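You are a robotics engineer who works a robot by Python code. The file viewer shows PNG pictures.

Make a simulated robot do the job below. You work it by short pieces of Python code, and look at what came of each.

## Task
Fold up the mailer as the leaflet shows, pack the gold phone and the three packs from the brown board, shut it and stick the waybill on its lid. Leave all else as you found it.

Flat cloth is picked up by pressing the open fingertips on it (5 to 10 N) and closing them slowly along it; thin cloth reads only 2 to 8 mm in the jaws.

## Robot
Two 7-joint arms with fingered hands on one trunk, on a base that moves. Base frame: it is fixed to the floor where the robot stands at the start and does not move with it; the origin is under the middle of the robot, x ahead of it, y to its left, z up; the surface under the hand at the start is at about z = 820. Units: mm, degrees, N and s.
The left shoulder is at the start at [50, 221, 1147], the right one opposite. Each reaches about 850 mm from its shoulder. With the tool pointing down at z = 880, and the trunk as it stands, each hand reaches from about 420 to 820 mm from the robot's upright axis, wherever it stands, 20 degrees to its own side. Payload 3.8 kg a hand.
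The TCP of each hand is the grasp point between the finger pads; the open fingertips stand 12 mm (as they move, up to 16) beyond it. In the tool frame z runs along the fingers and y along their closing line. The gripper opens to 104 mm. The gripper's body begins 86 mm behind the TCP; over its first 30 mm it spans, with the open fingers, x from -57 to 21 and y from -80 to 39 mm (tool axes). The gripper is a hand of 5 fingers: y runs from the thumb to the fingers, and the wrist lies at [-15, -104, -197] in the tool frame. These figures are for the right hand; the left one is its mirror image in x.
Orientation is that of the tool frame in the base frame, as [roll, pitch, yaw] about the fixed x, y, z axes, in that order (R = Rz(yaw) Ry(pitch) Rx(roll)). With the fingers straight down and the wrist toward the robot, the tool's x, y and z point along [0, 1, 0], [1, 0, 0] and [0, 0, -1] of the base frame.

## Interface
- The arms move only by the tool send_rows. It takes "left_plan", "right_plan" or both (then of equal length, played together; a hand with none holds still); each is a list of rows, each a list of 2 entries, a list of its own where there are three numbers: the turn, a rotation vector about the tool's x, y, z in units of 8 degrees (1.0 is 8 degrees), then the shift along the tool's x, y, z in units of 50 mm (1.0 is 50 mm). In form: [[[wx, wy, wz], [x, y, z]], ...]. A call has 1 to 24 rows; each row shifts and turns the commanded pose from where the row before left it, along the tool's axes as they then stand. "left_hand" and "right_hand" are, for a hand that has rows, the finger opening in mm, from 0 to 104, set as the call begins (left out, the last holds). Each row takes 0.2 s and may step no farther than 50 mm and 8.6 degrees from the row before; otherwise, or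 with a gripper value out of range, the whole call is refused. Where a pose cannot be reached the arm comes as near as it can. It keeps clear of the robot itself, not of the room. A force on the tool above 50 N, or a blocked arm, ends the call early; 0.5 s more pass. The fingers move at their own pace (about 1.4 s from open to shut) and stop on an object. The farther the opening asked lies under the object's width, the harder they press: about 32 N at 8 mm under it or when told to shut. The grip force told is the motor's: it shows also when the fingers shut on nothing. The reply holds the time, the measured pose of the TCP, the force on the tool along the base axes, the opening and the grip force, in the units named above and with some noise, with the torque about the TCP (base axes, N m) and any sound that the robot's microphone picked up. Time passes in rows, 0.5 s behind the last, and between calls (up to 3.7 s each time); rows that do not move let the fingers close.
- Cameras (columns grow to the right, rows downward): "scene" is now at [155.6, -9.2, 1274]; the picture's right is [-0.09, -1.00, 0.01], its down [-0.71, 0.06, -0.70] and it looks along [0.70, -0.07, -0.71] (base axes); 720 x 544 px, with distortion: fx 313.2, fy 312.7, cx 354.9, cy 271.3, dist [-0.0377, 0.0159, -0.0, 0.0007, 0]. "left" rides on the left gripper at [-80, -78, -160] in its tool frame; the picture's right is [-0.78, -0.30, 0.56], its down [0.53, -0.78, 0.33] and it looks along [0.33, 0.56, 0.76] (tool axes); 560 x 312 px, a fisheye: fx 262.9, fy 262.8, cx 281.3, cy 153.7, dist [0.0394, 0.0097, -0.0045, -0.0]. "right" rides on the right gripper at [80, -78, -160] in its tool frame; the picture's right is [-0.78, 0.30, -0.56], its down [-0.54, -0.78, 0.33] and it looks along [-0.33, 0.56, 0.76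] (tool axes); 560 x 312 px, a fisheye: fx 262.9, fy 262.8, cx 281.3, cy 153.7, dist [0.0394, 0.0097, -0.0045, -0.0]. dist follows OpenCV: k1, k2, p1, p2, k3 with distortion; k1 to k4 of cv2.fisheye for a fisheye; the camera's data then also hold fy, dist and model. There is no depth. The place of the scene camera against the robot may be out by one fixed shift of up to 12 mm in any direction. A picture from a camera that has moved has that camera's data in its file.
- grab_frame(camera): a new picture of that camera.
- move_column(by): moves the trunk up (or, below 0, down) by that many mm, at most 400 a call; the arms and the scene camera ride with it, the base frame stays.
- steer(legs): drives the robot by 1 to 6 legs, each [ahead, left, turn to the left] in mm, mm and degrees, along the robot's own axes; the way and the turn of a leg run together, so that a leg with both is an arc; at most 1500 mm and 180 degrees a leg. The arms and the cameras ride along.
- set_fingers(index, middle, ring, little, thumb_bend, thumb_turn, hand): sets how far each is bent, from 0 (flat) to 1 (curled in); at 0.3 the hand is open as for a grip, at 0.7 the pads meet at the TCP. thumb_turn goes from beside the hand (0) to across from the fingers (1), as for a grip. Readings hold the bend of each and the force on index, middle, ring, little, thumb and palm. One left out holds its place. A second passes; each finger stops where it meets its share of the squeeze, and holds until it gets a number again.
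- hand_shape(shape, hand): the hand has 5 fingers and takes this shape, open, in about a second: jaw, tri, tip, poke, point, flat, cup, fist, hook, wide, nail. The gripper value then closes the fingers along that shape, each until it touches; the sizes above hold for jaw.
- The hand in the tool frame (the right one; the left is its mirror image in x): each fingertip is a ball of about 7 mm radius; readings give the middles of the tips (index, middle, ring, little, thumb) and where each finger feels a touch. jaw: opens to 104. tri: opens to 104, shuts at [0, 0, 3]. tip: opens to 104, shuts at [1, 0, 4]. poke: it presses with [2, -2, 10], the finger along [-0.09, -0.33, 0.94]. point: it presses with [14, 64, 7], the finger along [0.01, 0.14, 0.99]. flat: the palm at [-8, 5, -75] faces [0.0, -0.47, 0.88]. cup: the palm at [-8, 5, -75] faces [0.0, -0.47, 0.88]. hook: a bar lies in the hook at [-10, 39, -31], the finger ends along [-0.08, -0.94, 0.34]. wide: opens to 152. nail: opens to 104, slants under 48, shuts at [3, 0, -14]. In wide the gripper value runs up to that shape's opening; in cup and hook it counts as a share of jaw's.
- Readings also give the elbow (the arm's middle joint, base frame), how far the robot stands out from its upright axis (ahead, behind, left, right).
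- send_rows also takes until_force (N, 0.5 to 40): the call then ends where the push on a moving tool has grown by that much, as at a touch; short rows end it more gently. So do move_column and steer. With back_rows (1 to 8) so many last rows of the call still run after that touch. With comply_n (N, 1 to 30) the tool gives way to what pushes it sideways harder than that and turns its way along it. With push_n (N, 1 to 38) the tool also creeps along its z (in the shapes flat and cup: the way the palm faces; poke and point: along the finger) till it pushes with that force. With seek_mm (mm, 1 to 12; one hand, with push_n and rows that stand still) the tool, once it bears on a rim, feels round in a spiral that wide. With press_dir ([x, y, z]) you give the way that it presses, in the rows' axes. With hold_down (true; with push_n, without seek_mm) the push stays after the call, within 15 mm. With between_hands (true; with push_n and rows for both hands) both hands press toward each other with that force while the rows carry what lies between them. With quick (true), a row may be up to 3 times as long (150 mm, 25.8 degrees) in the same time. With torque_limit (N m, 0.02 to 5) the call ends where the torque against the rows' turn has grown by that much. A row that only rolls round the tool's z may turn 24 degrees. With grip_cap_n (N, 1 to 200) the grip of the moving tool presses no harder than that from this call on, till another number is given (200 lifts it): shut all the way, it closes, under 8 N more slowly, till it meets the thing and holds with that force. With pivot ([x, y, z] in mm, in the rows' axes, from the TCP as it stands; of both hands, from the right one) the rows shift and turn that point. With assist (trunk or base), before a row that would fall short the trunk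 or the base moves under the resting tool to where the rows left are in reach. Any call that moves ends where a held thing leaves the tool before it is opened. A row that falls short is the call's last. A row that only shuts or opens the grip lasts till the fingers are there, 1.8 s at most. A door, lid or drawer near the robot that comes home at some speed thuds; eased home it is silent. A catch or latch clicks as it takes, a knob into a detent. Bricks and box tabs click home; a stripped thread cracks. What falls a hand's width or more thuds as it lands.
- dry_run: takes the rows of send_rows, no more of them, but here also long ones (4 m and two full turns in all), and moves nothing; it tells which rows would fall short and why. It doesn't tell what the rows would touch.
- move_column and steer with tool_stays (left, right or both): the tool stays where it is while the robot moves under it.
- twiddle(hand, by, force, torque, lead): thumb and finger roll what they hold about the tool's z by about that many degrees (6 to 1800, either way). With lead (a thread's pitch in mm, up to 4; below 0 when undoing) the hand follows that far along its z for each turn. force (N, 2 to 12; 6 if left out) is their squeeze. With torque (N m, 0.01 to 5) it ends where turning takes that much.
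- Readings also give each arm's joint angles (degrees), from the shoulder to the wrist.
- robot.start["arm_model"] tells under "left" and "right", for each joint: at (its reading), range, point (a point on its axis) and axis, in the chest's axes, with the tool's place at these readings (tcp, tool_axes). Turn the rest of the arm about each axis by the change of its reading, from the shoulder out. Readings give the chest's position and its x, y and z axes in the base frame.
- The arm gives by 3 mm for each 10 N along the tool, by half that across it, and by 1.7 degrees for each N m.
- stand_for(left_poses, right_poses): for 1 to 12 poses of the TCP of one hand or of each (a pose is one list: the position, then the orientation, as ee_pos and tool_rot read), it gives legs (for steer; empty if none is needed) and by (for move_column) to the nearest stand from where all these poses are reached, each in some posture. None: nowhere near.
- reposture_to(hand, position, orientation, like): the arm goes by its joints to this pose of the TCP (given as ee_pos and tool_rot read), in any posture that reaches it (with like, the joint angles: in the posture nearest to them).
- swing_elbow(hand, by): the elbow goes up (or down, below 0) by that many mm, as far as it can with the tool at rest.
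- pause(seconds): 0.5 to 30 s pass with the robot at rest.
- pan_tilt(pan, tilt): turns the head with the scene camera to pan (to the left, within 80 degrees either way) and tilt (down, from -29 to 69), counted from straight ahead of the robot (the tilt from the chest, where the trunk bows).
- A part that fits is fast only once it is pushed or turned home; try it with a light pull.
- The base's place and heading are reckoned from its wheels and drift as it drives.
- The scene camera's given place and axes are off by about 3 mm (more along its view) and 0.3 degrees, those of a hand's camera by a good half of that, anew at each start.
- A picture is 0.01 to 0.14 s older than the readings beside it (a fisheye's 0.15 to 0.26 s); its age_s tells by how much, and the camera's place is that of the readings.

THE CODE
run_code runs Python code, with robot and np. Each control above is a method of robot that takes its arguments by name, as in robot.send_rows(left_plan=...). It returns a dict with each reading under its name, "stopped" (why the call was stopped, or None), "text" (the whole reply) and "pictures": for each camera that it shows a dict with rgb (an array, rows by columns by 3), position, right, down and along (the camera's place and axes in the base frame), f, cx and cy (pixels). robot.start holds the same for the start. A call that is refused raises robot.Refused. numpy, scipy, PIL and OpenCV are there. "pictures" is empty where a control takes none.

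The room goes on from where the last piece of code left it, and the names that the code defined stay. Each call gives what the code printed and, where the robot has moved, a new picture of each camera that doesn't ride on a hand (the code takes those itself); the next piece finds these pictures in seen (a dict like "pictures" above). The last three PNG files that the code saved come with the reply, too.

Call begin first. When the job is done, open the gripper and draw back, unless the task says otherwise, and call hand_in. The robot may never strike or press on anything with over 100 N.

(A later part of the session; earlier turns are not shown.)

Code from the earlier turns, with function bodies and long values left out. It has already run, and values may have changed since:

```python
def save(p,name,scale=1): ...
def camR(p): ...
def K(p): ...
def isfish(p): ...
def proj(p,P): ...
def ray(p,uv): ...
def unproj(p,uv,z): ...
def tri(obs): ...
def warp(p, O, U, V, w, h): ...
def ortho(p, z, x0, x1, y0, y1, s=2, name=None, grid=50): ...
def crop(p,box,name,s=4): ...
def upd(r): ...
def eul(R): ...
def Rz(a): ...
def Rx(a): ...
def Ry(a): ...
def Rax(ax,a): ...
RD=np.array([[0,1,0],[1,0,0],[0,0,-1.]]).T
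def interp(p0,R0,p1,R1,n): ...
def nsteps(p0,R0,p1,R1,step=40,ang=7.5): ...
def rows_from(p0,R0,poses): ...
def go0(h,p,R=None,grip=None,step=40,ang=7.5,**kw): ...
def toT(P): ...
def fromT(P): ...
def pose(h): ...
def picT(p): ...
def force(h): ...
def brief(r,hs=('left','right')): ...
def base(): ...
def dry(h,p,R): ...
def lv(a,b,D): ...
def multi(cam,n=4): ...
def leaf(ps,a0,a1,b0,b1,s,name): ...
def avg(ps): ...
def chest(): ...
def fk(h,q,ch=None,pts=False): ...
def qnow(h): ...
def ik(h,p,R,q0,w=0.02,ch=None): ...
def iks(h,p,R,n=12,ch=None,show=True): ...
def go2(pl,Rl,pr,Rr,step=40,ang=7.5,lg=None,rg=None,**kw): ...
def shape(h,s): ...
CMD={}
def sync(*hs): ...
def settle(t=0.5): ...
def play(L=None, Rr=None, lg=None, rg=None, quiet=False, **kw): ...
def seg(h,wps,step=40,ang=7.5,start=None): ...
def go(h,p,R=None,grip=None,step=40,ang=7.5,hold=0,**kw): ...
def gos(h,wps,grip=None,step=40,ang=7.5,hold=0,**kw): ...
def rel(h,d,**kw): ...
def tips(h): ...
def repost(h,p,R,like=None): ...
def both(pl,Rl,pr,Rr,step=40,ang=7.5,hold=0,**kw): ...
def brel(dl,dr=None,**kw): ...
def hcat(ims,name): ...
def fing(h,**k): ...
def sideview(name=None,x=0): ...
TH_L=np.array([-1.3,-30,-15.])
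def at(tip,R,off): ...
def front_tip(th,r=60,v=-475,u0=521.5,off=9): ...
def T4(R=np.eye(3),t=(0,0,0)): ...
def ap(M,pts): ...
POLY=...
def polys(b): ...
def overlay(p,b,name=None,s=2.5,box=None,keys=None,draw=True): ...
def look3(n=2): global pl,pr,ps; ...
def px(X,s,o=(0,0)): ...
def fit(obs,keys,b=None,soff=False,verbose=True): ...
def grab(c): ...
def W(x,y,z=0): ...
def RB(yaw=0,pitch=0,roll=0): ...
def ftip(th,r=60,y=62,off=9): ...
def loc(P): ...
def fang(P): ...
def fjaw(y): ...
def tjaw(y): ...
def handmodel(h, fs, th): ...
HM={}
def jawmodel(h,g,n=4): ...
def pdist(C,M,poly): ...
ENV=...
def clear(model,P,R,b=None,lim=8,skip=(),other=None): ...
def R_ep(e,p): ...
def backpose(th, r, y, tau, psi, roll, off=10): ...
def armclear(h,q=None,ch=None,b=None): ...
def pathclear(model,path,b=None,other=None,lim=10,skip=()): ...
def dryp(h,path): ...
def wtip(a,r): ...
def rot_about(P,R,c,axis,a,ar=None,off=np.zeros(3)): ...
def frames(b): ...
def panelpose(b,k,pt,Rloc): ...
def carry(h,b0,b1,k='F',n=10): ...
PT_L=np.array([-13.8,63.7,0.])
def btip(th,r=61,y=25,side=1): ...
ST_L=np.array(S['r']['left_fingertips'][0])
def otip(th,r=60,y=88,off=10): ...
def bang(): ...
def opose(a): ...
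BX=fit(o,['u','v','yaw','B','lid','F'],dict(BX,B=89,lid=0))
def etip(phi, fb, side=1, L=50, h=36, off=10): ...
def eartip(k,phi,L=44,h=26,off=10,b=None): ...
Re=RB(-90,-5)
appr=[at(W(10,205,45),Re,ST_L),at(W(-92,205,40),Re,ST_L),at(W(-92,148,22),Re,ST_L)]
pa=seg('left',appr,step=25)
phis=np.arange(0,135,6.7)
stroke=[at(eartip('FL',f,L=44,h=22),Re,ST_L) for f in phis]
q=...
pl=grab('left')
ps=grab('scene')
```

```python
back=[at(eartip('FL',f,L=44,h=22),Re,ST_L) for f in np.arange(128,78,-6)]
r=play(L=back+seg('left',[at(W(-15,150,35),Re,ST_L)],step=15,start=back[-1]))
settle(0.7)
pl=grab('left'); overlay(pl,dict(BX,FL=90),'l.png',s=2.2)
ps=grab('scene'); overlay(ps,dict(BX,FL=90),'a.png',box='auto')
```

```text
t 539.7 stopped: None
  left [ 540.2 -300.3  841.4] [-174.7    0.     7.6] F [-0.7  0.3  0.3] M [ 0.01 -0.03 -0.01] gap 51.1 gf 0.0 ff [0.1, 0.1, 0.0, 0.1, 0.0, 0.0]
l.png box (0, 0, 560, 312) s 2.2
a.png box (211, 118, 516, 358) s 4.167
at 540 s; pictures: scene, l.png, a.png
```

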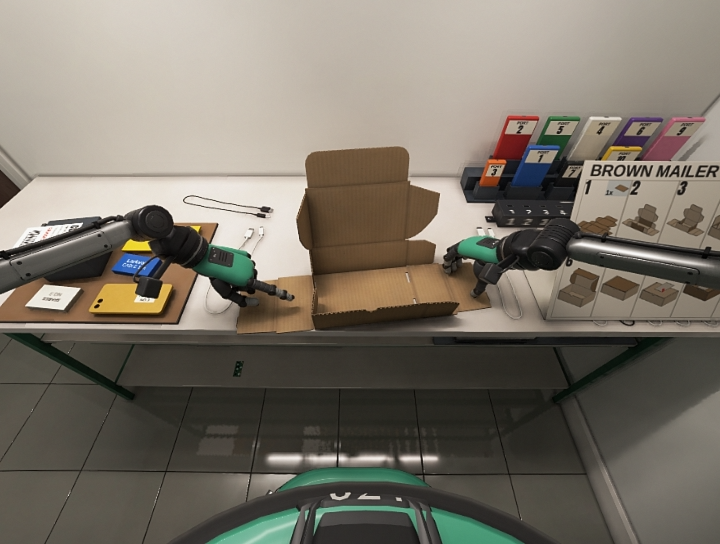

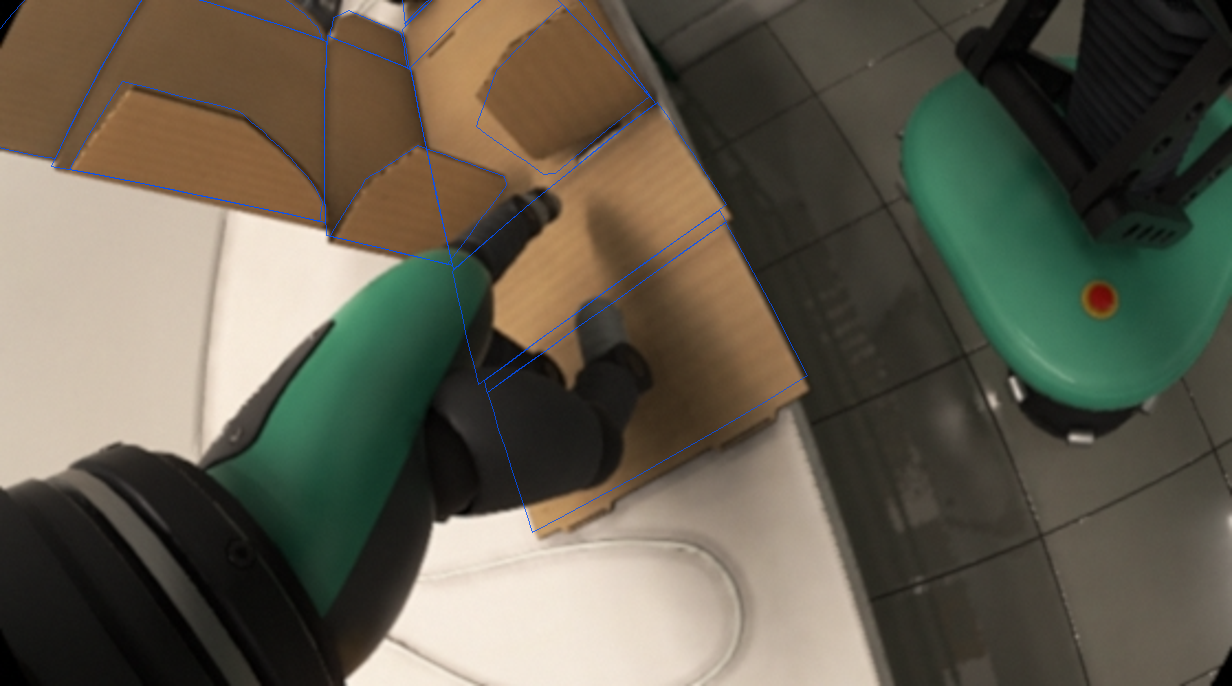

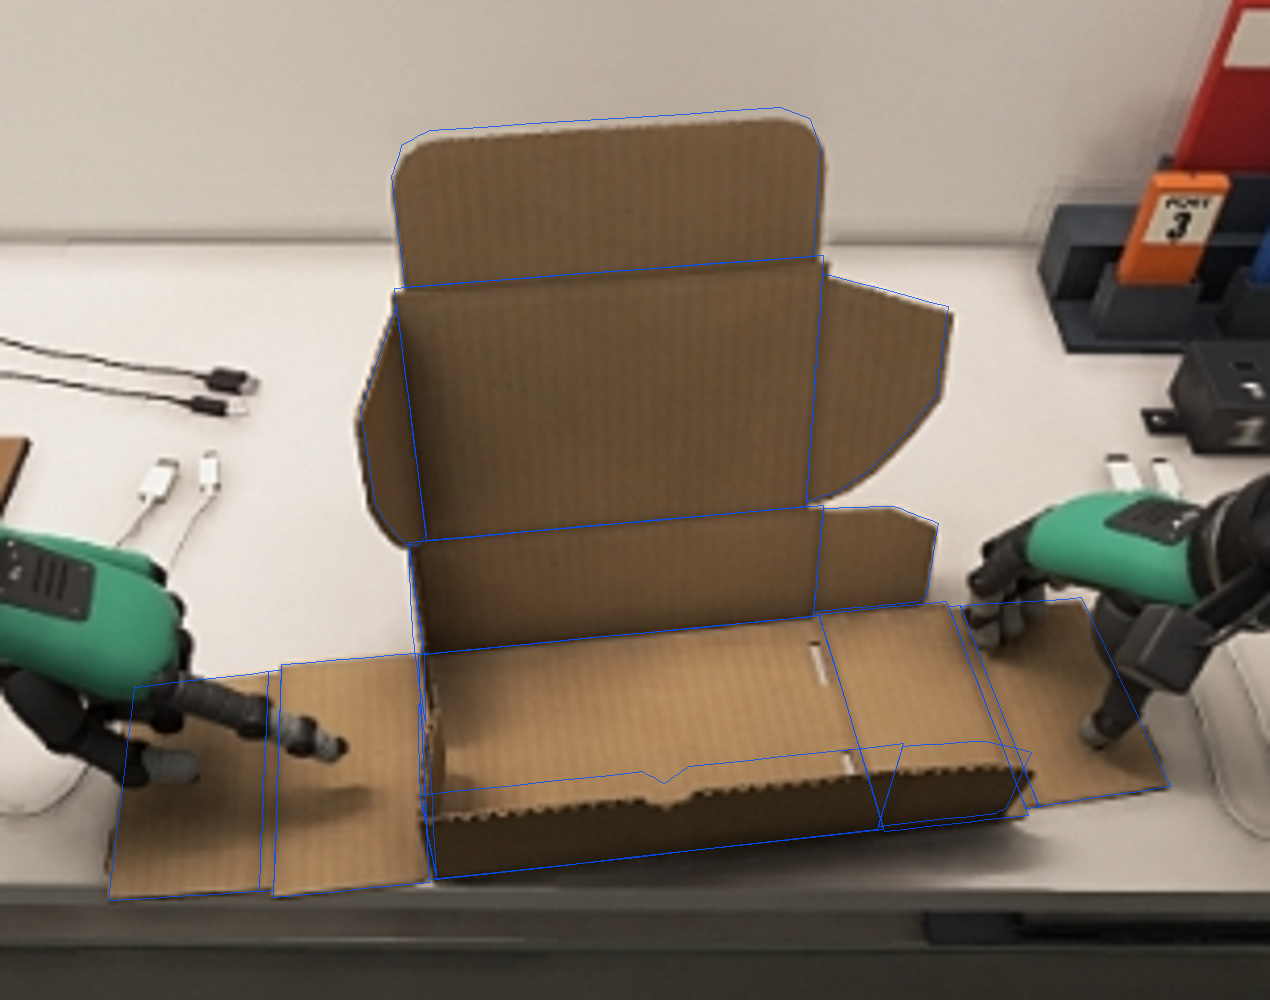

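```python
o=(211,118); s=4.167
obs=[(ps,'F',(-59.5,0,0),px((667,808),s,o)),(ps,'F',(-70.5,104.2,0),px((422,820),s,o)),(ps,'FR',(-53,-62,0),px((1033,775),s,o)),
     (pl,'FL',(-53,62,0),px((478,95),2.2)),(pl,'FL',(-66,37,0),px((508,46),2.2)),(pl,'FL',(-5,60,0),px((542,158),2.2))]
b=fit(obs,['F','FL'],dict(BX,FL=95)); BX.update(F=b['F'],FL=b['FL'])
overlay(pl,BX,'l.png',s=2.2)
```

```text
{'F': 81.27, 'FL': 92.29} rms 1.08 max 2.0 
l.png box (0, 0, 560, 312) s 2.2
at 540 s; pictures: l.png
```

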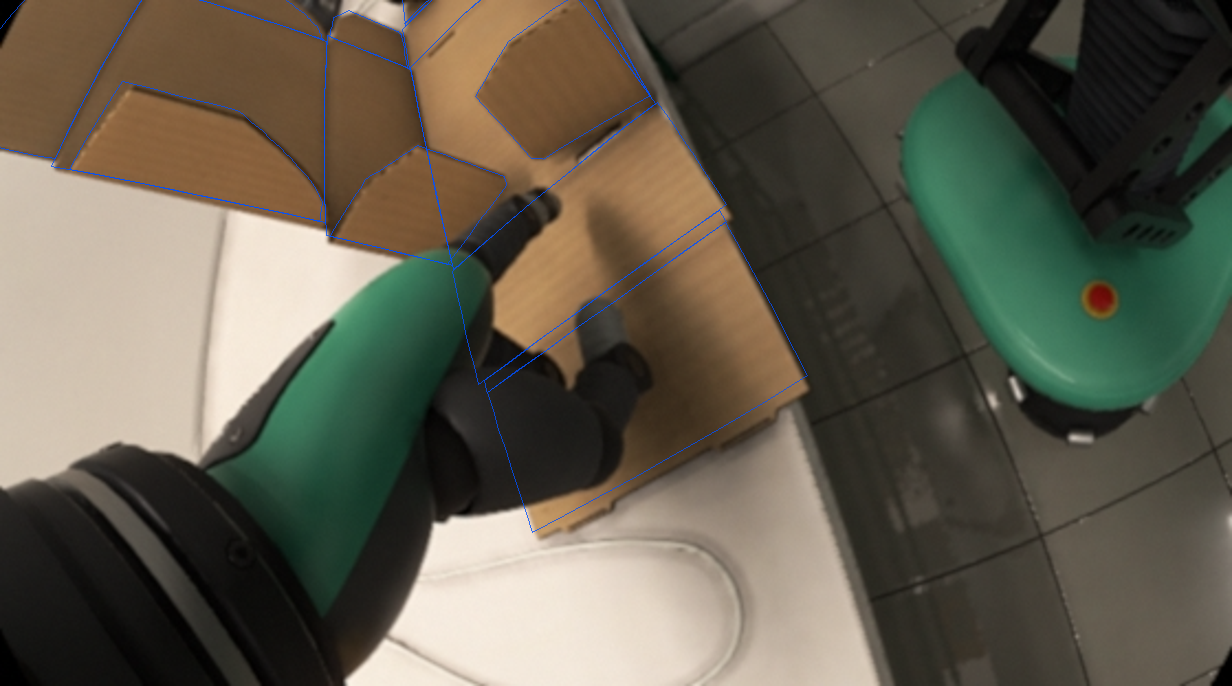

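```python
ST_R=ST_L*np.array([-1,1,1]); PT_R=PT_L*np.array([-1,1,1]); TH_R=TH_L*np.array([-1,1,1])
def minclear(model,P,R,b,touch=(),tn=('itip','i2','i1')):
    C,rad,nm=model; C=P+C@R.T; items=dict(ENV); F=frames(b); items.update({k:(F[k],POLY[k]) for k in POLY})
    best=(1e9,None,None); isT=np.array([n in tn for n in nm]); istip=np.array([n in('itip','i2') for n in nm])
    for k,(M,poly) in items.items():
        d=pdist(C,M,poly)-rad
        if k in touch: d=np.where(isT,1e9,d)
        if k in('base','L','L2','L3','R','R2','R3','table','F','B'): d=np.where(istip,d+20,d)
        if k=='leaflet': d=d-25
        i=d.argmin()
        if d[i]<best[0]: best=(round(float(d[i])),k,nm[i])
    return best
for k in('BR','FR'):
  for phi in(-15,0,45,90,134):
    res=[]
    tip=eartip(k,max(phi,0),L=44,h=22,off=10 if phi>=0 else 24)
    for yaw in(30,45,60,75,90,105):
        for pit in(-5,-15,-25,-35):
            for roll in(-15,0,15):
                R=RB(yaw,pit,roll); P,_=at(tip,R,ST_R)
                res.append((minclear(HM['right']['flat1'],P,R,dict(BX,**{k:max(phi,0)}),touch=(k,)),yaw,pit,roll))
    res.sort(key=lambda x:-x[0][0]); print(k,phi,[(r[0][0],r[0][1],r[0][2],r[1:]) for r in res[:6]])
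    print('    ',[(r[0],r[1:]) for r in res if r[1:] in((75,-25,0),(60,-15,0),(90,-25,0))])
```

```text
BR -15 [(21, 'BR', 'i0', (105, -25, 15)), (20, 'table', 'l0', (105, -15, 15)), (19, 'BR', 'i0', (105, -35, 15)), (18, 'BR', 'i0', (90, -15, 15)), (18, 'table', 'm0', (105, -5, 0)), (17, 'BR', 'i0', (90, -25, 15))]
     [((10, 'BR', 'i0'), (90, -25, 0)), ((6, 'BR', 'i0'), (75, -25, 0)), ((-1, 'BR', 'i0'), (60, -15, 0))]
BR 0 [(14, 'BR', 'i0', (30, -5, -15)), (10, 'BR', 'i0', (30, -5, 0)), (10, 'BR', 'i0', (30, -15, -15)), (10, 'BR', 'i0', (45, -5, -15)), (10, 'table', 'l0', (105, -5, 15)), (10, 'BR', 'i0', (105, -15, 15))]
     [((-2, 'BR', 'i0'), (60, -15, 0)), ((-2, 'BR', 'i0'), (90, -25, 0)), ((-4, 'BR', 'i0'), (75, -25, 0))]
BR 45 [(20, 'BR', 'i0', (105, -15, 15)), (19, 'BR', 'i0', (90, -15, 15)), (18, 'table', 'l0', (105, -5, 15)), (16, 'BR', 'i0', (105, -15, 0)), (14, 'BR', 'i0', (90, -15, 0)), (14, 'BR', 'i0', (90, -25, 15))]
     [((9, 'BR', 'i0'), (90, -25, 0)), ((7, 'BR', 'i0'), (60, -15, 0)), ((7, 'BR', 'i0'), (75, -25, 0))]
BR 90 [(24, 'BR', 'i0', (45, -15, 15)), (24, 'leaflet', 'wristtip', (75, -15, 15)), (23, 'FR', 't1', (45, -5, 0)), (23, 'BR', 'i0', (60, -5, -15)), (23, 'leaflet', 'wristtip', (60, -5, 0)), (23, 'BR', 'i0', (75, -15, 0))]
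     [((22, 'BR', 'i0'), (60, -15, 0)), ((17, 'BR', 'i0'), (75, -25, 0)), ((3, 'WR', 'l0'), (90, -25, 0))]
BR 134 [(30, 'R', 'm0', (60, -5, 0)), (29, 'R', 'ttip', (60, -5, -15)), (28, 'BR', 'i0', (45, -15, 15)), (28, 'BR', 'i0', (60, -15, -15)), (28, 'WR', 'l0', (75, -5, -15)), (27, 'FR', 't1', (45, -15, 0))]
     [((26, 'BR', 'i0'), (60, -15, 0)), ((5, 'WR', 'l0'), (75, -25, 0)), ((-10, 'WR', 'l0'), (90, -25, 0))]
FR -15 [(25, 'table', 'i1', (30, -15, -15)), (25, 'table', 'i1', (30, -15, 0)), (25, 'table', 'i1', (45, -15, -15)), (24, 'table', 'i1', (30, -5, -15)), (24, 'table', 'i1', (45, -5, -15)), (24, 'table', 'i1', (60, -5, -15))]
     [((16, 'FR', 'i0'), (60, -15, 0)), ((8, 'FR', 'i0'), (75, -25, 0)), ((4, 'FR', 'i0'), (90, -25, 0))]
FR 0 [(21, 'FR', 'i0', (30, -5, -15)), (17, 'FR', 'i0', (30, -5, 0)), (17, 'FR', 'i0', (45, -5, -15)), (15, 'FR', 'i0', (30, -15, -15)), (12, 'FR', 'i0', (30, -15, 0)), (12, 'FR', 'i0', (45, -5, 0))]
     [((3, 'FR', 'i0'), (60, -15, 0)), ((-3, 'FR', 'i0'), (75, -25, 0)), ((-4, 'FR', 'i0'), (90, -25, 0))]
FR 45 [(25, 'FR', 'i0', (30, -5, 0)), (25, 'FR', 'i0', (45, -5, -15)), (25, 'FR', 'i0', (45, -5, 0)), (24, 'FR', 'i0', (60, -5, -15)), (23, 'FR', 'i0', (30, -5, -15)), (23, 'FR', 'i0', (60, -5, 0))]
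     [((17, 'FR', 'i0'), (60, -15, 0)), ((8, 'FR', 'i0'), (75, -25, 0)), ((5, 'FR', 'i0'), (90, -25, 0))]
FR 90 [(27, 'FR', 'i0', (60, -5, 0)), (26, 'FR', 'i0', (60, -15, 15)), (26, 'FR', 'i0', (75, -5, -15)), (24, 'FR', 'i0', (45, -15, 15)), (23, 'FR', 'i0', (45, -5, 0)), (23, 'FR', 'i0', (60, -5, -15))]
     [((22, 'FR', 'i0'), (60, -15, 0)), ((16, 'FR', 'i0'), (75, -25, 0)), ((16, 'FR', 'i0'), (90, -25, 0))]
FR 134 [(28, 'FR', 'i0', (90, -15, 15)), (27, 'FR', 'i0', (90, -5, 0)), (26, 'FR', 'i0', (105, -5, -15)), (25, 'FR', 'i0', (75, -15, 15)), (25, 'FR', 'i0', (105, -15, 0)), (24, 'FR', 'i0', (90, -25, 15))]
     [((19, 'FR', 'i0'), (90, -25, 0)), ((16, 'FR', 'i0'), (75, -25, 0)), ((14, 'FR', 'i0'), (60, -15, 0))]
at 540 s; pictures: none, as the robot has not moved
```

```python
def holdon(h,x,y,R,N=32,grip=60,z0=30,rows=8):
    r=go(h,W(x,y,z0),R,grip=grip,step=30,quiet=True)
    r=go(h,W(x,y,17),R,step=8,quiet=True)
    r=play(**{('L' if h=='left' else 'Rr'):[CMD[h]]*rows},push_n=N,hold_down=True)
    return r
def unhold(h,dz=25):
    sync(h); rel(h,[0,0,dz],step=8,quiet=True); settle(0.5); sync(h)
go('left',at(W(-5,200,90),Re,ST_L)[0],quiet=True)
go('left',W(0,214,70),RB(-25),quiet=True)
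shape('left','jaw')
print(clear(jawmodel('left',60),W(0,214,14),RB(-25),BX,lim=12))
r=holdon('left',0,214,RB(-25),N=32)
print([loc(t).round(0) for t in tips('left')])
unhold('right',45); print(loc(pose('right')[0]), force('left'))
ps=grab('scene'); overlay(ps,BX,'a.png',box='auto')
```

```text
left jaw [0.29, 0.36, 0.37, 0.4, 0.35, 0.95] [[-6.4, 58.5, 2.8], [11.1, 51.5, 4.2], [26.9, 50.9, 2.3], [42.8, 49.8, -15.0], [-1.2, -56.5, 2.1]] None
{'table': ('itip', 5), 'L': ('itip', 9), 'L2': ('itip', 4), 'L3': ('mtip', 1)}
t 548.6 stopped: None
  left [ 549.1 -335.8  834.3] [179.8  -0.4  72.1] F [-5.1  2.7 32. ] M [ 0.05  0.17 -0.09] gap 60.6 gf 0.1 ff [8.4, 8.8, 0.0, 0.1, 15.9, 0.1]
[array([ 33., 190.,   8.]), array([ 40., 205.,   8.]), array([ 49., 220.,  12.]), array([ 57., 231.,  24.]), array([-33., 229.,   9.])]
[  -1.45 -214.49   34.4 ] [ 0.72  0.67 29.6 ]
a.png box (210, 117, 515, 358) s 4.149
at 552 s; pictures: scene, a.png
```

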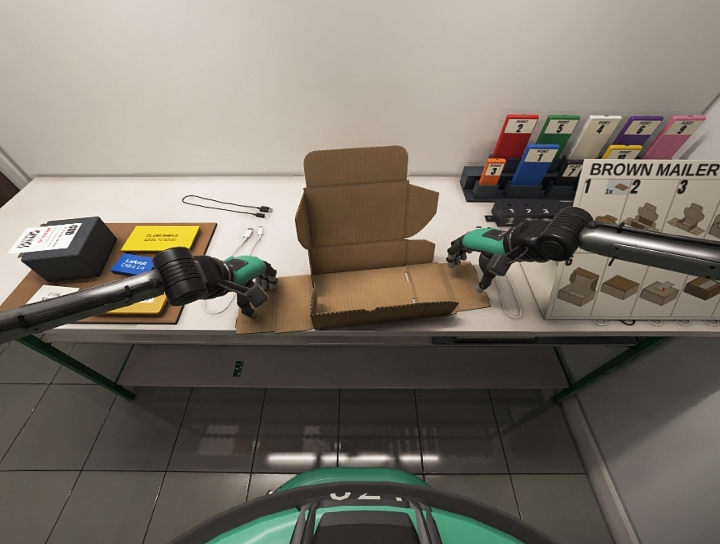

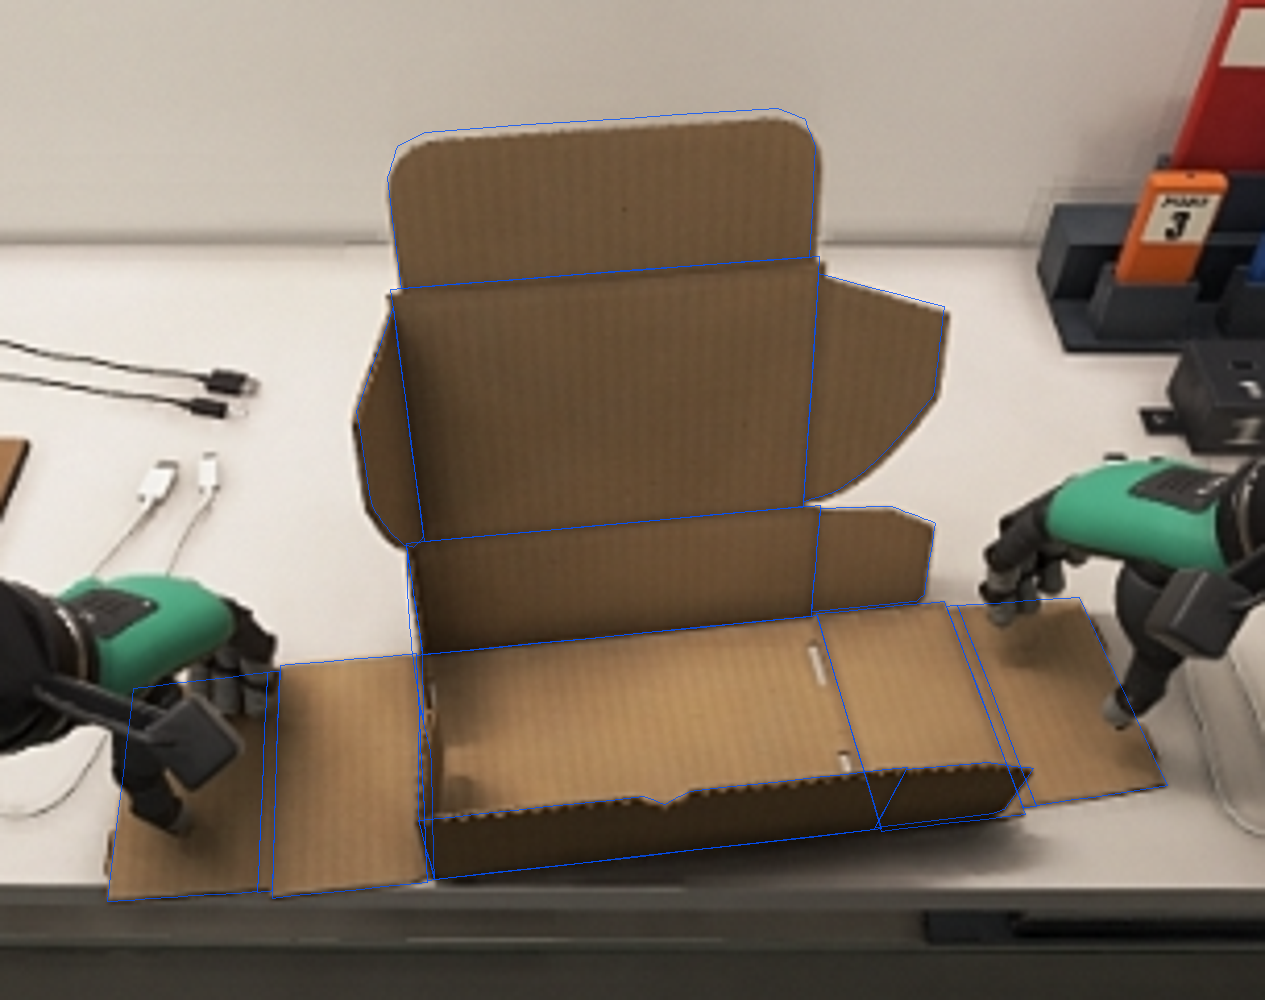

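```python
def checkpath(h,model,path,bs=None,touch=(),every=3):
    q=qnow(h)
    for i,(P,R) in enumerate(path):
        q,e,m=ik(h,P,R,q)
        if i%every==0 or i==len(path)-1:
            b=BX if bs is None else bs[i]
            a=armclear(h,q,None,b)
            print(i,loc(P).round(0),q.round(0).astype(int).tolist(),'e',round(e),'m',round(m),'leaf',a['leaflet'],'box',a['box'],minclear(model,P,R,b,touch))
def Rbr(f):
    t=np.clip((f-35)/55,0,1); return RB(88+(60-88)*t,-22+7*t,15-10*t)
t0=eartip('BR',0,L=44,h=22,off=24); print(loc(t0))
apprR=[at(W(30,-200,80),RB(60,-22,10),ST_R),at(W(60,-200,45),Rbr(0),ST_R),at(W(100,-198,30),Rbr(0),ST_R),at(W(100,-148,23),Rbr(0),ST_R)]
paR=seg('right',apprR,step=25)
checkpath('right',HM['right']['flat1'],paR,every=2)
phis=np.arange(0,135,6.7)
strokeR=[at(eartip('BR',f,L=44,h=23),Rbr(f),ST_R) for f in phis]
checkpath('right',HM['right']['flat1'],strokeR,[dict(BX,BR=f) for f in phis],('BR',))
```

```text
[  95.08 -148.2    16.04]
0 [  -3. -227.   44.] [61, 62, -77, 97, 75, -43, -3] e 0 m 47 leaf 73 box 178 (1, 'BR', 'itip')
2 [  -8. -252.   63.] [56, 57, -62, 88, 83, -63, -24] e 0 m 52 leaf 45 box 190 (18, 'leaflet', 'wrist0')
4 [ -12. -278.   82.] [68, 53, -71, 77, 92, -74, -38] e 0 m 41 leaf 20 box 194 (-3, 'leaflet', 'wrist0')
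6 [   5. -293.   82.] [75, 44, -78, 61, 97, -83, -55] e 0 m 32 leaf 3 box 181 (-22, 'leaflet', 'wrist0')
8 [  43. -298.   64.] [77, 22, -73, 23, 90, -91, -82] e 0 m 21 leaf 14 box 158 (2, 'leaflet', 'wrist0')
10 [  81. -299.   48.] [78, 14, -74, 11, 88, -86, -94] e 26 m 9 leaf 30 box 141 (15, 'leaflet', 'cam0')
12 [ 101. -282.   38.] [78, 12, -73, 11, 87, -82, -92] e 36 m 9 leaf 48 box 120 (26, 'BR', 'itip')
14 [ 101. -248.   34.] [77, 9, -72, 11, 86, -82, -90] e 32 m 9 leaf 75 box 94 (20, 'BR', 'i1')
0 [  83. -248.   31.] [79, 10, -102, 11, 116, -82, -90] e 22 m 9 leaf 71 box 92 (4, 'BR', 'i0')
3 [  68. -249.   34.] [78, 10, -93, 11, 107, -85, -90] e 13 m 9 leaf 68 box 95 (10, 'BR', 'i0')
6 [  49. -245.   37.] [74, 14, -70, 19, 86, -89, -84] e 0 m 17 leaf 60 box 97 (14, 'BR', 'i0')
9 [  20. -234.   35.] [69, 35, -75, 56, 94, -80, -62] e 0 m 35 leaf 41 box 108 (17, 'BR', 'i0')
12 [  -3. -216.   33.] [62, 45, -70, 74, 89, -72, -46] e 0 m 43 leaf 49 box 123 (21, 'BR', 'i0')
15 [ -14. -198.   32.] [59, 47, -68, 83, 85, -68, -38] e 0 m 47 leaf 69 box 126 (25, 'BR', 'i0')
18 [ -12. -182.   32.] [59, 46, -69, 83, 84, -67, -35] e 0 m 48 leaf 83 box 116 (26, 'BR', 'i0')
20 [  -8. -172.   31.] [60, 44, -69, 82, 84, -67, -35] e 0 m 48 leaf 91 box 108 (25, 'BR', 'i0')
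at 552 s; pictures: none, as the robot has not moved
```

```python
unhold('left',40)
both([470,-330,960],Rz(-10)@RD,[440,-790,960],Rz(20)@RD,quiet=True)
shape('left','tri')
settle(0.5)
ps=avg(multi('scene',3)); im=ortho(ps,821,400,900,-920,-180,s=1.7,name='a.png')
b1=dict(BX,u=592,v=-560,yaw=-40)
overlay(ps,b1,'b.png',s=2.6,box=(150,110,600,400))
```

```text
left tri [0.32, 0.31, 0.92, 0.93, 0.34, 0.98] [[-7.2, 55.2, 3.9], [8.0, 58.3, 4.7], [24.9, -7.7, -50.6], [37.1, -9.5, -55.9], [0.3, -58.8, 1.9]] None
b.png box (150, 110, 600, 400) s 2.6
at 560 s; pictures: scene, a.png, b.png
```

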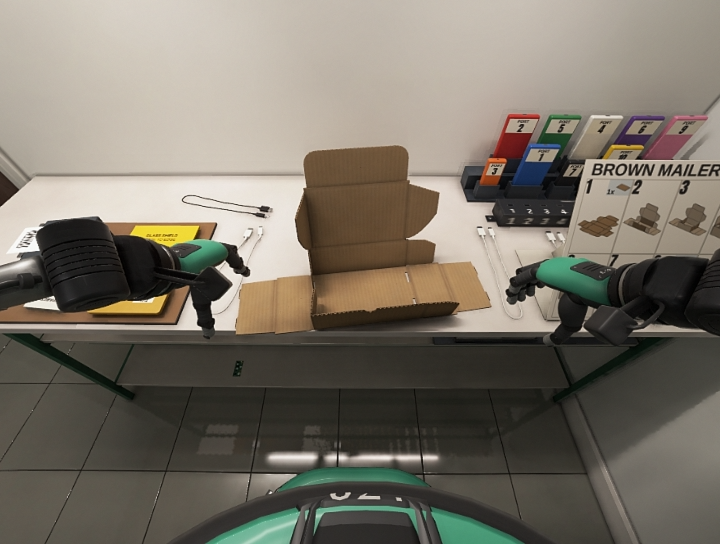

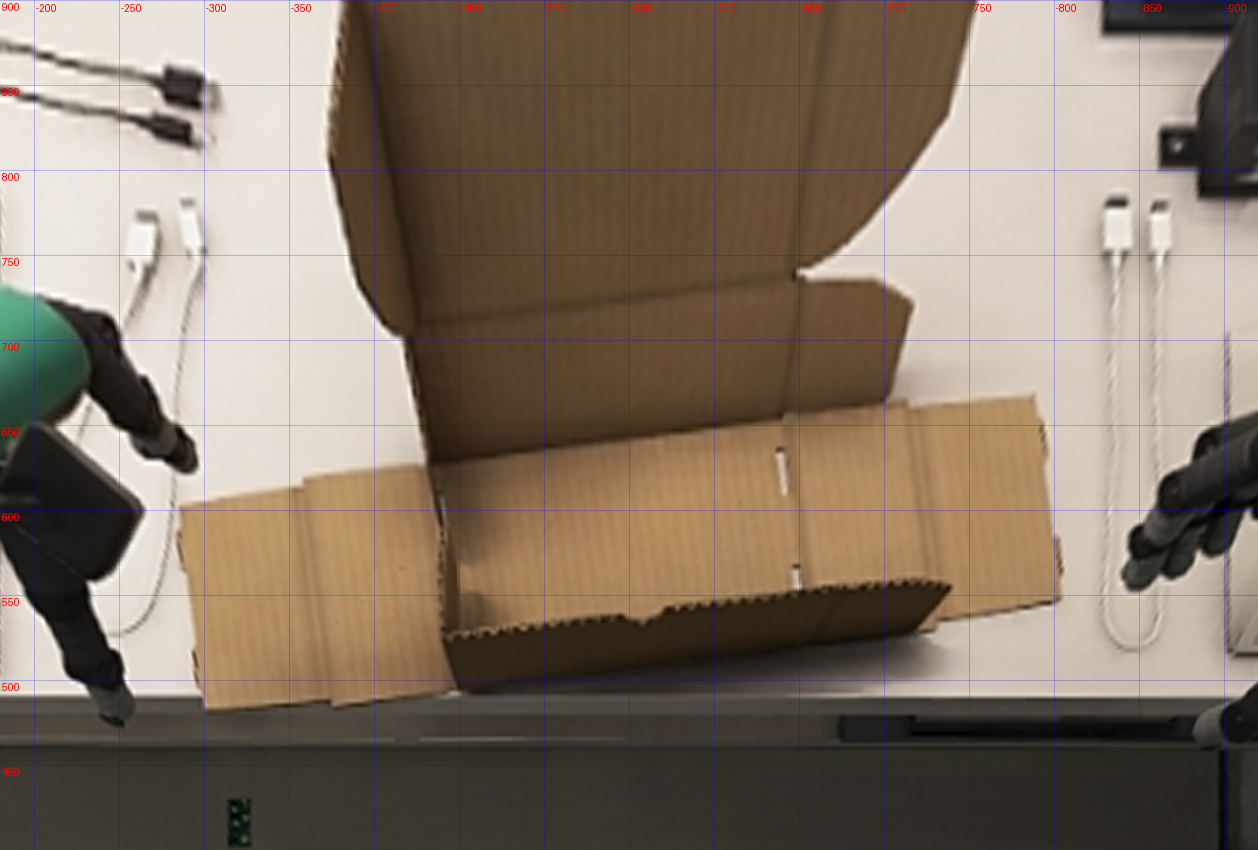

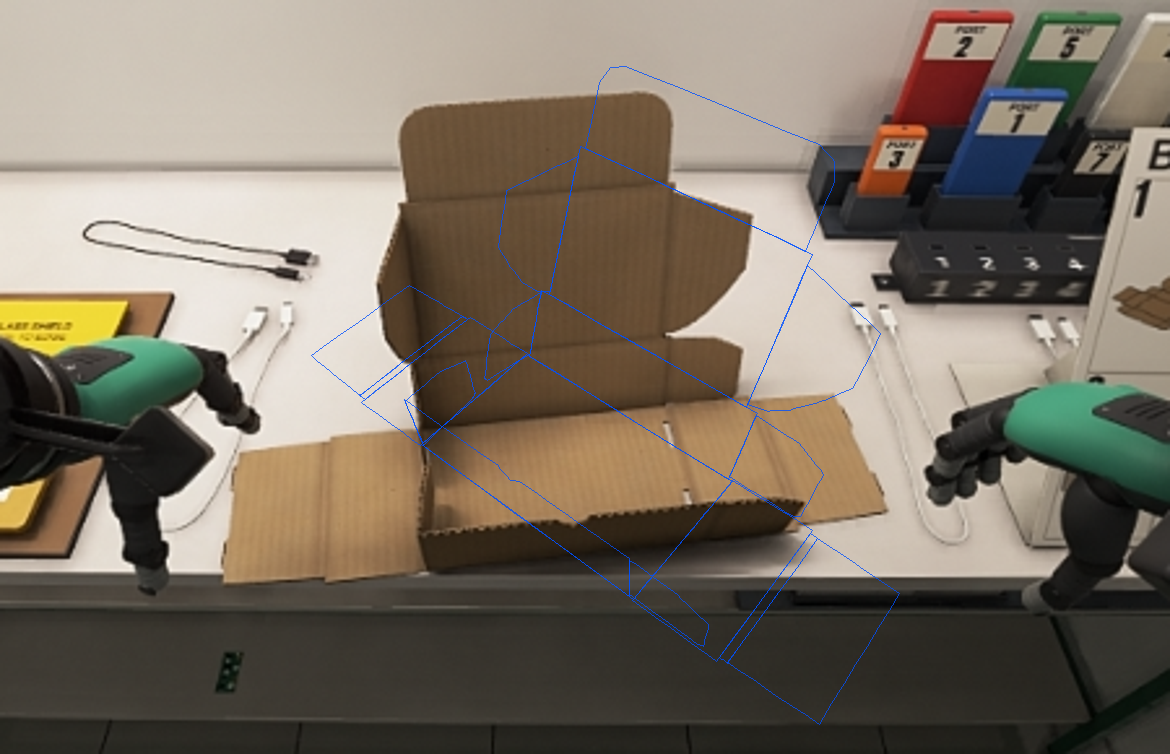

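```python
Pw=ap(frames(BX)['F'],[(-52,30,0)])[0]; print(loc(Pw))
Rp=RB(0)
path=seg('left',[(Pw+[0,0,80],Rp)],step=35)
print(dryp('left',path))
b1=dict(BX,u=592,v=-555,yaw=-40)
q=qnow('left'); 
for b in(BX,b1):
    P=ap(frames(b)['F'],[(-52,30,0)])[0]; q,e,m=ik('left',P,Rz(b['yaw'])@RD,q); print(q.round(0),round(e),round(m),armclear('left',q,None,b))
play(L=path,lg=44,quiet=True)
r=go('left',Pw,Rp,step=20,hold=1)
pl=grab('left'); overlay(pl,BX,'l.png',s=2.2)
```

```text
[-74.64  30.    51.4 ]
every row is in reach
[ 64.  29. -92. 116.  23. -91.  97.] 0 24 {'leaflet': 398, 'table': 219, 'box': 155, 'elbow': [357.0, -198.0, 1102.0]}
[ 58.  45. -78. 109.  45. -52.  29.] 0 35 {'leaflet': 475, 'table': 201, 'box': 155, 'elbow': [311.0, -127.0, 1109.0]}
t 566.3 stopped: None
  left [ 495.6 -524.5  875.8] [179.8   0.1  97.3] F [-0.2  0.3  0.1] M [-0.02 -0.01  0.02] gap 43.3 gf 0.0 ff [0.1, 0.1, 0.0, 0.0, 0.0, 0.0]
l.png box (0, 0, 560, 312) s 2.2
at 566 s; pictures: scene, l.png
```

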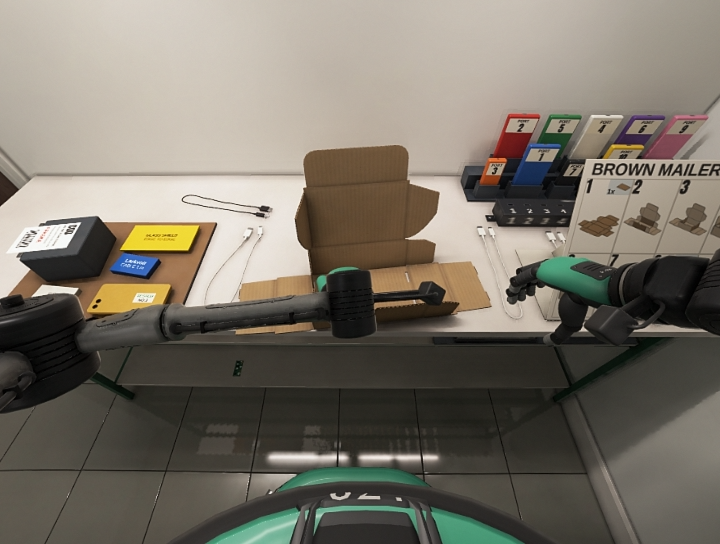

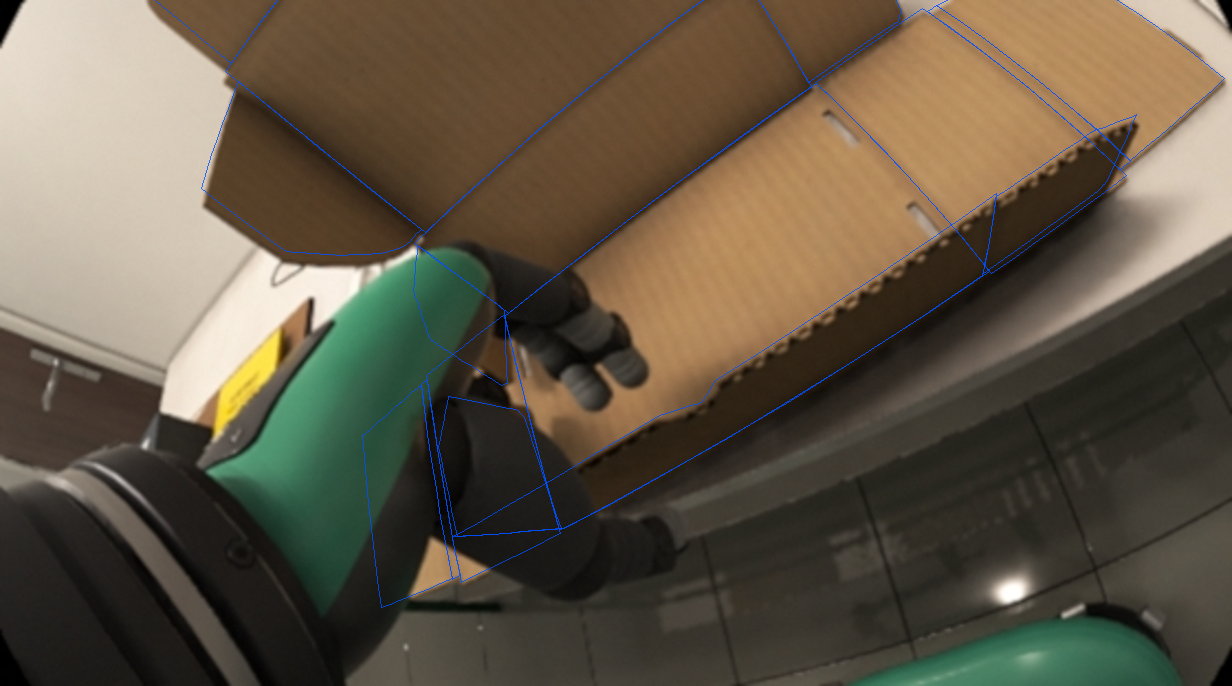

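```python
r=play(L=[CMD['left']]*6,lg=0,grip_cap_n=8); settle(0.5)
print([loc(t).round(1) for t in tips('left')])
pl=grab('left'); overlay(pl,BX,'l.png',s=2.2)
ps=grab('scene'); overlay(ps,BX,'a.png',box='auto')
```

```text
t 569.7 stopped: None
  left [ 495.6 -524.5  875.8] [179.7   0.1  97.4] F [-0.1 -0.   0.5] M [ 0.02 -0.03  0.03] gap 0.0 gf 8.0 ff [5.2, 2.6, 0.0, 0.0, 7.7, 0.1]
[array([-70.8,  21.2,  49.2]), array([-69.7,  38.4,  51.5]), array([-80.8,  57. , 119. ]), array([-81.4,  68.2, 123.1]), array([-83.3,  30.9,  50.2])]
l.png box (0, 0, 560, 312) s 2.2
a.png box (210, 117, 516, 358) s 4.149
at 570 s; pictures: scene, l.png, a.png
```

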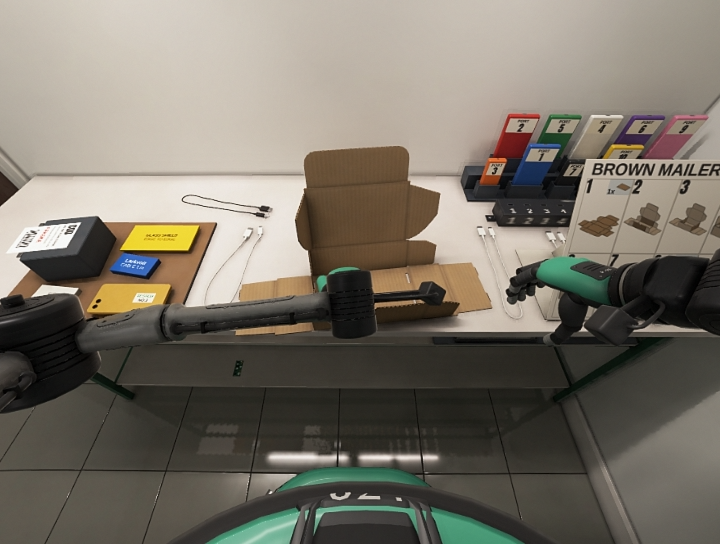

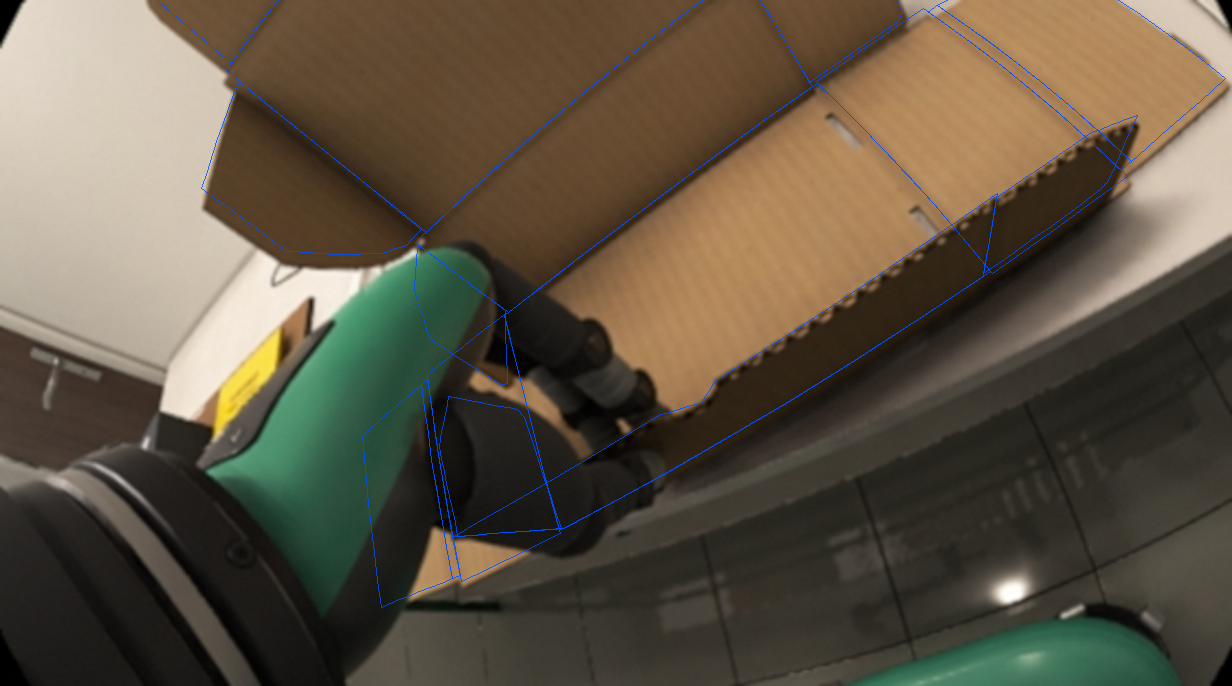

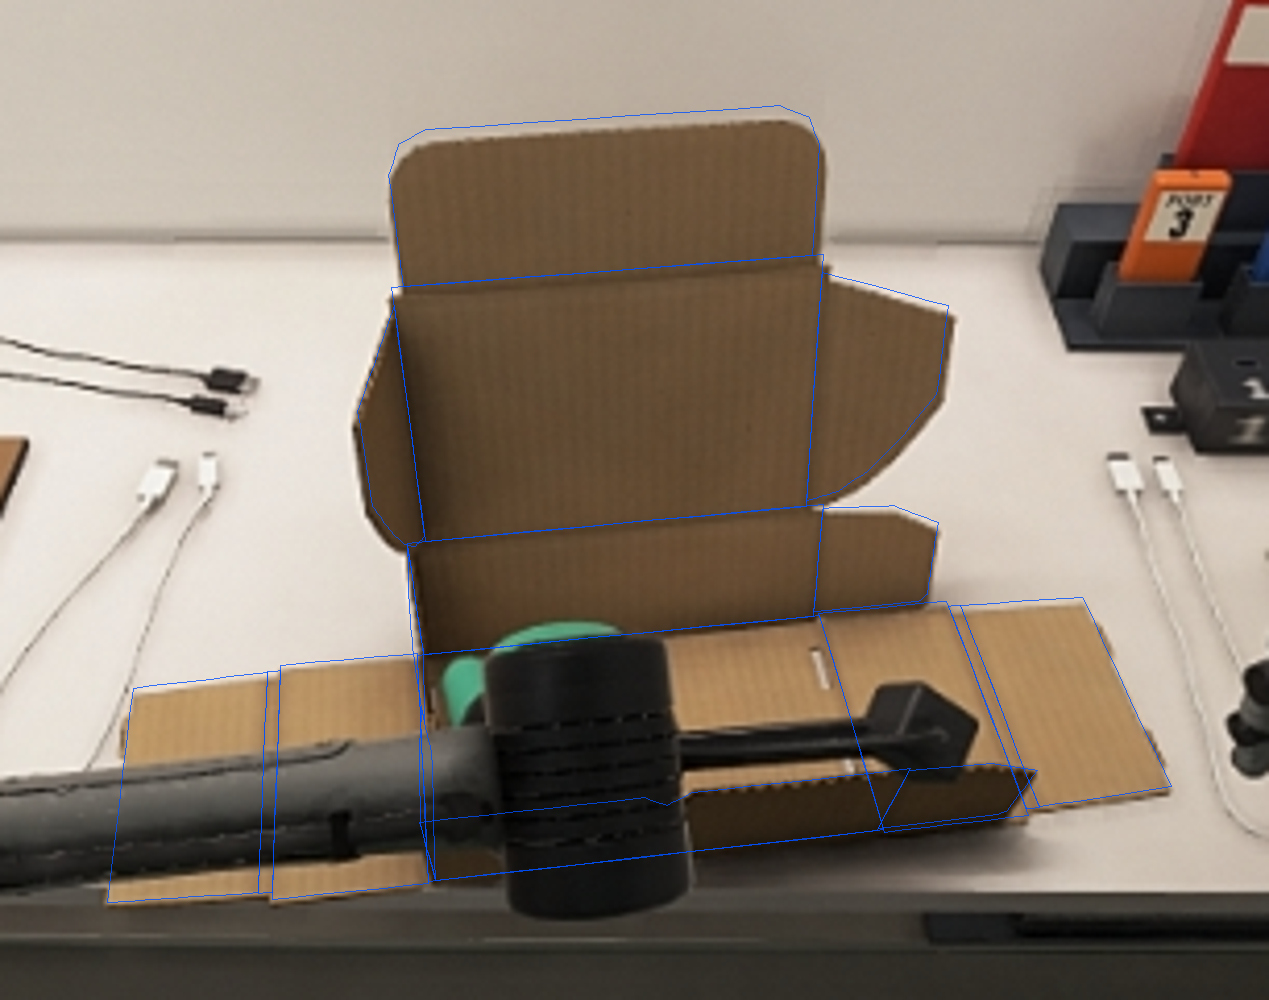

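```python
BX['u']-=2
bm=dict(BX,u=588,v=-555,yaw=3); b1=dict(BX,u=595,v=-555,yaw=-40)
r=play(L=carry('left',BX,bm,n=4),grip_cap_n=14,lg=0,quiet=True)
r=play(L=carry('left',bm,b1,n=16)); BX.update(b1); settle(0.6)
pl=grab('left'); overlay(pl,BX,'l.png',s=2.2)
ps=grab('scene'); overlay(ps,BX,'a.png',box='auto')
```

```text
t 575.0 stopped: None
  left [ 558.7 -485.3  876.5] [180.   -0.1  49.9] F [-0.1  0.4  0.9] M [-0.06 -0.02  0.02] gap 0.0 gf 13.5 ff [8.2, 4.7, 0.0, 0.0, 13.2, 0.0]
l.png box (0, 0, 560, 312) s 2.2
a.png box (242, 108, 517, 411) s 3.3
at 576 s; pictures: scene, l.png, a.png
```

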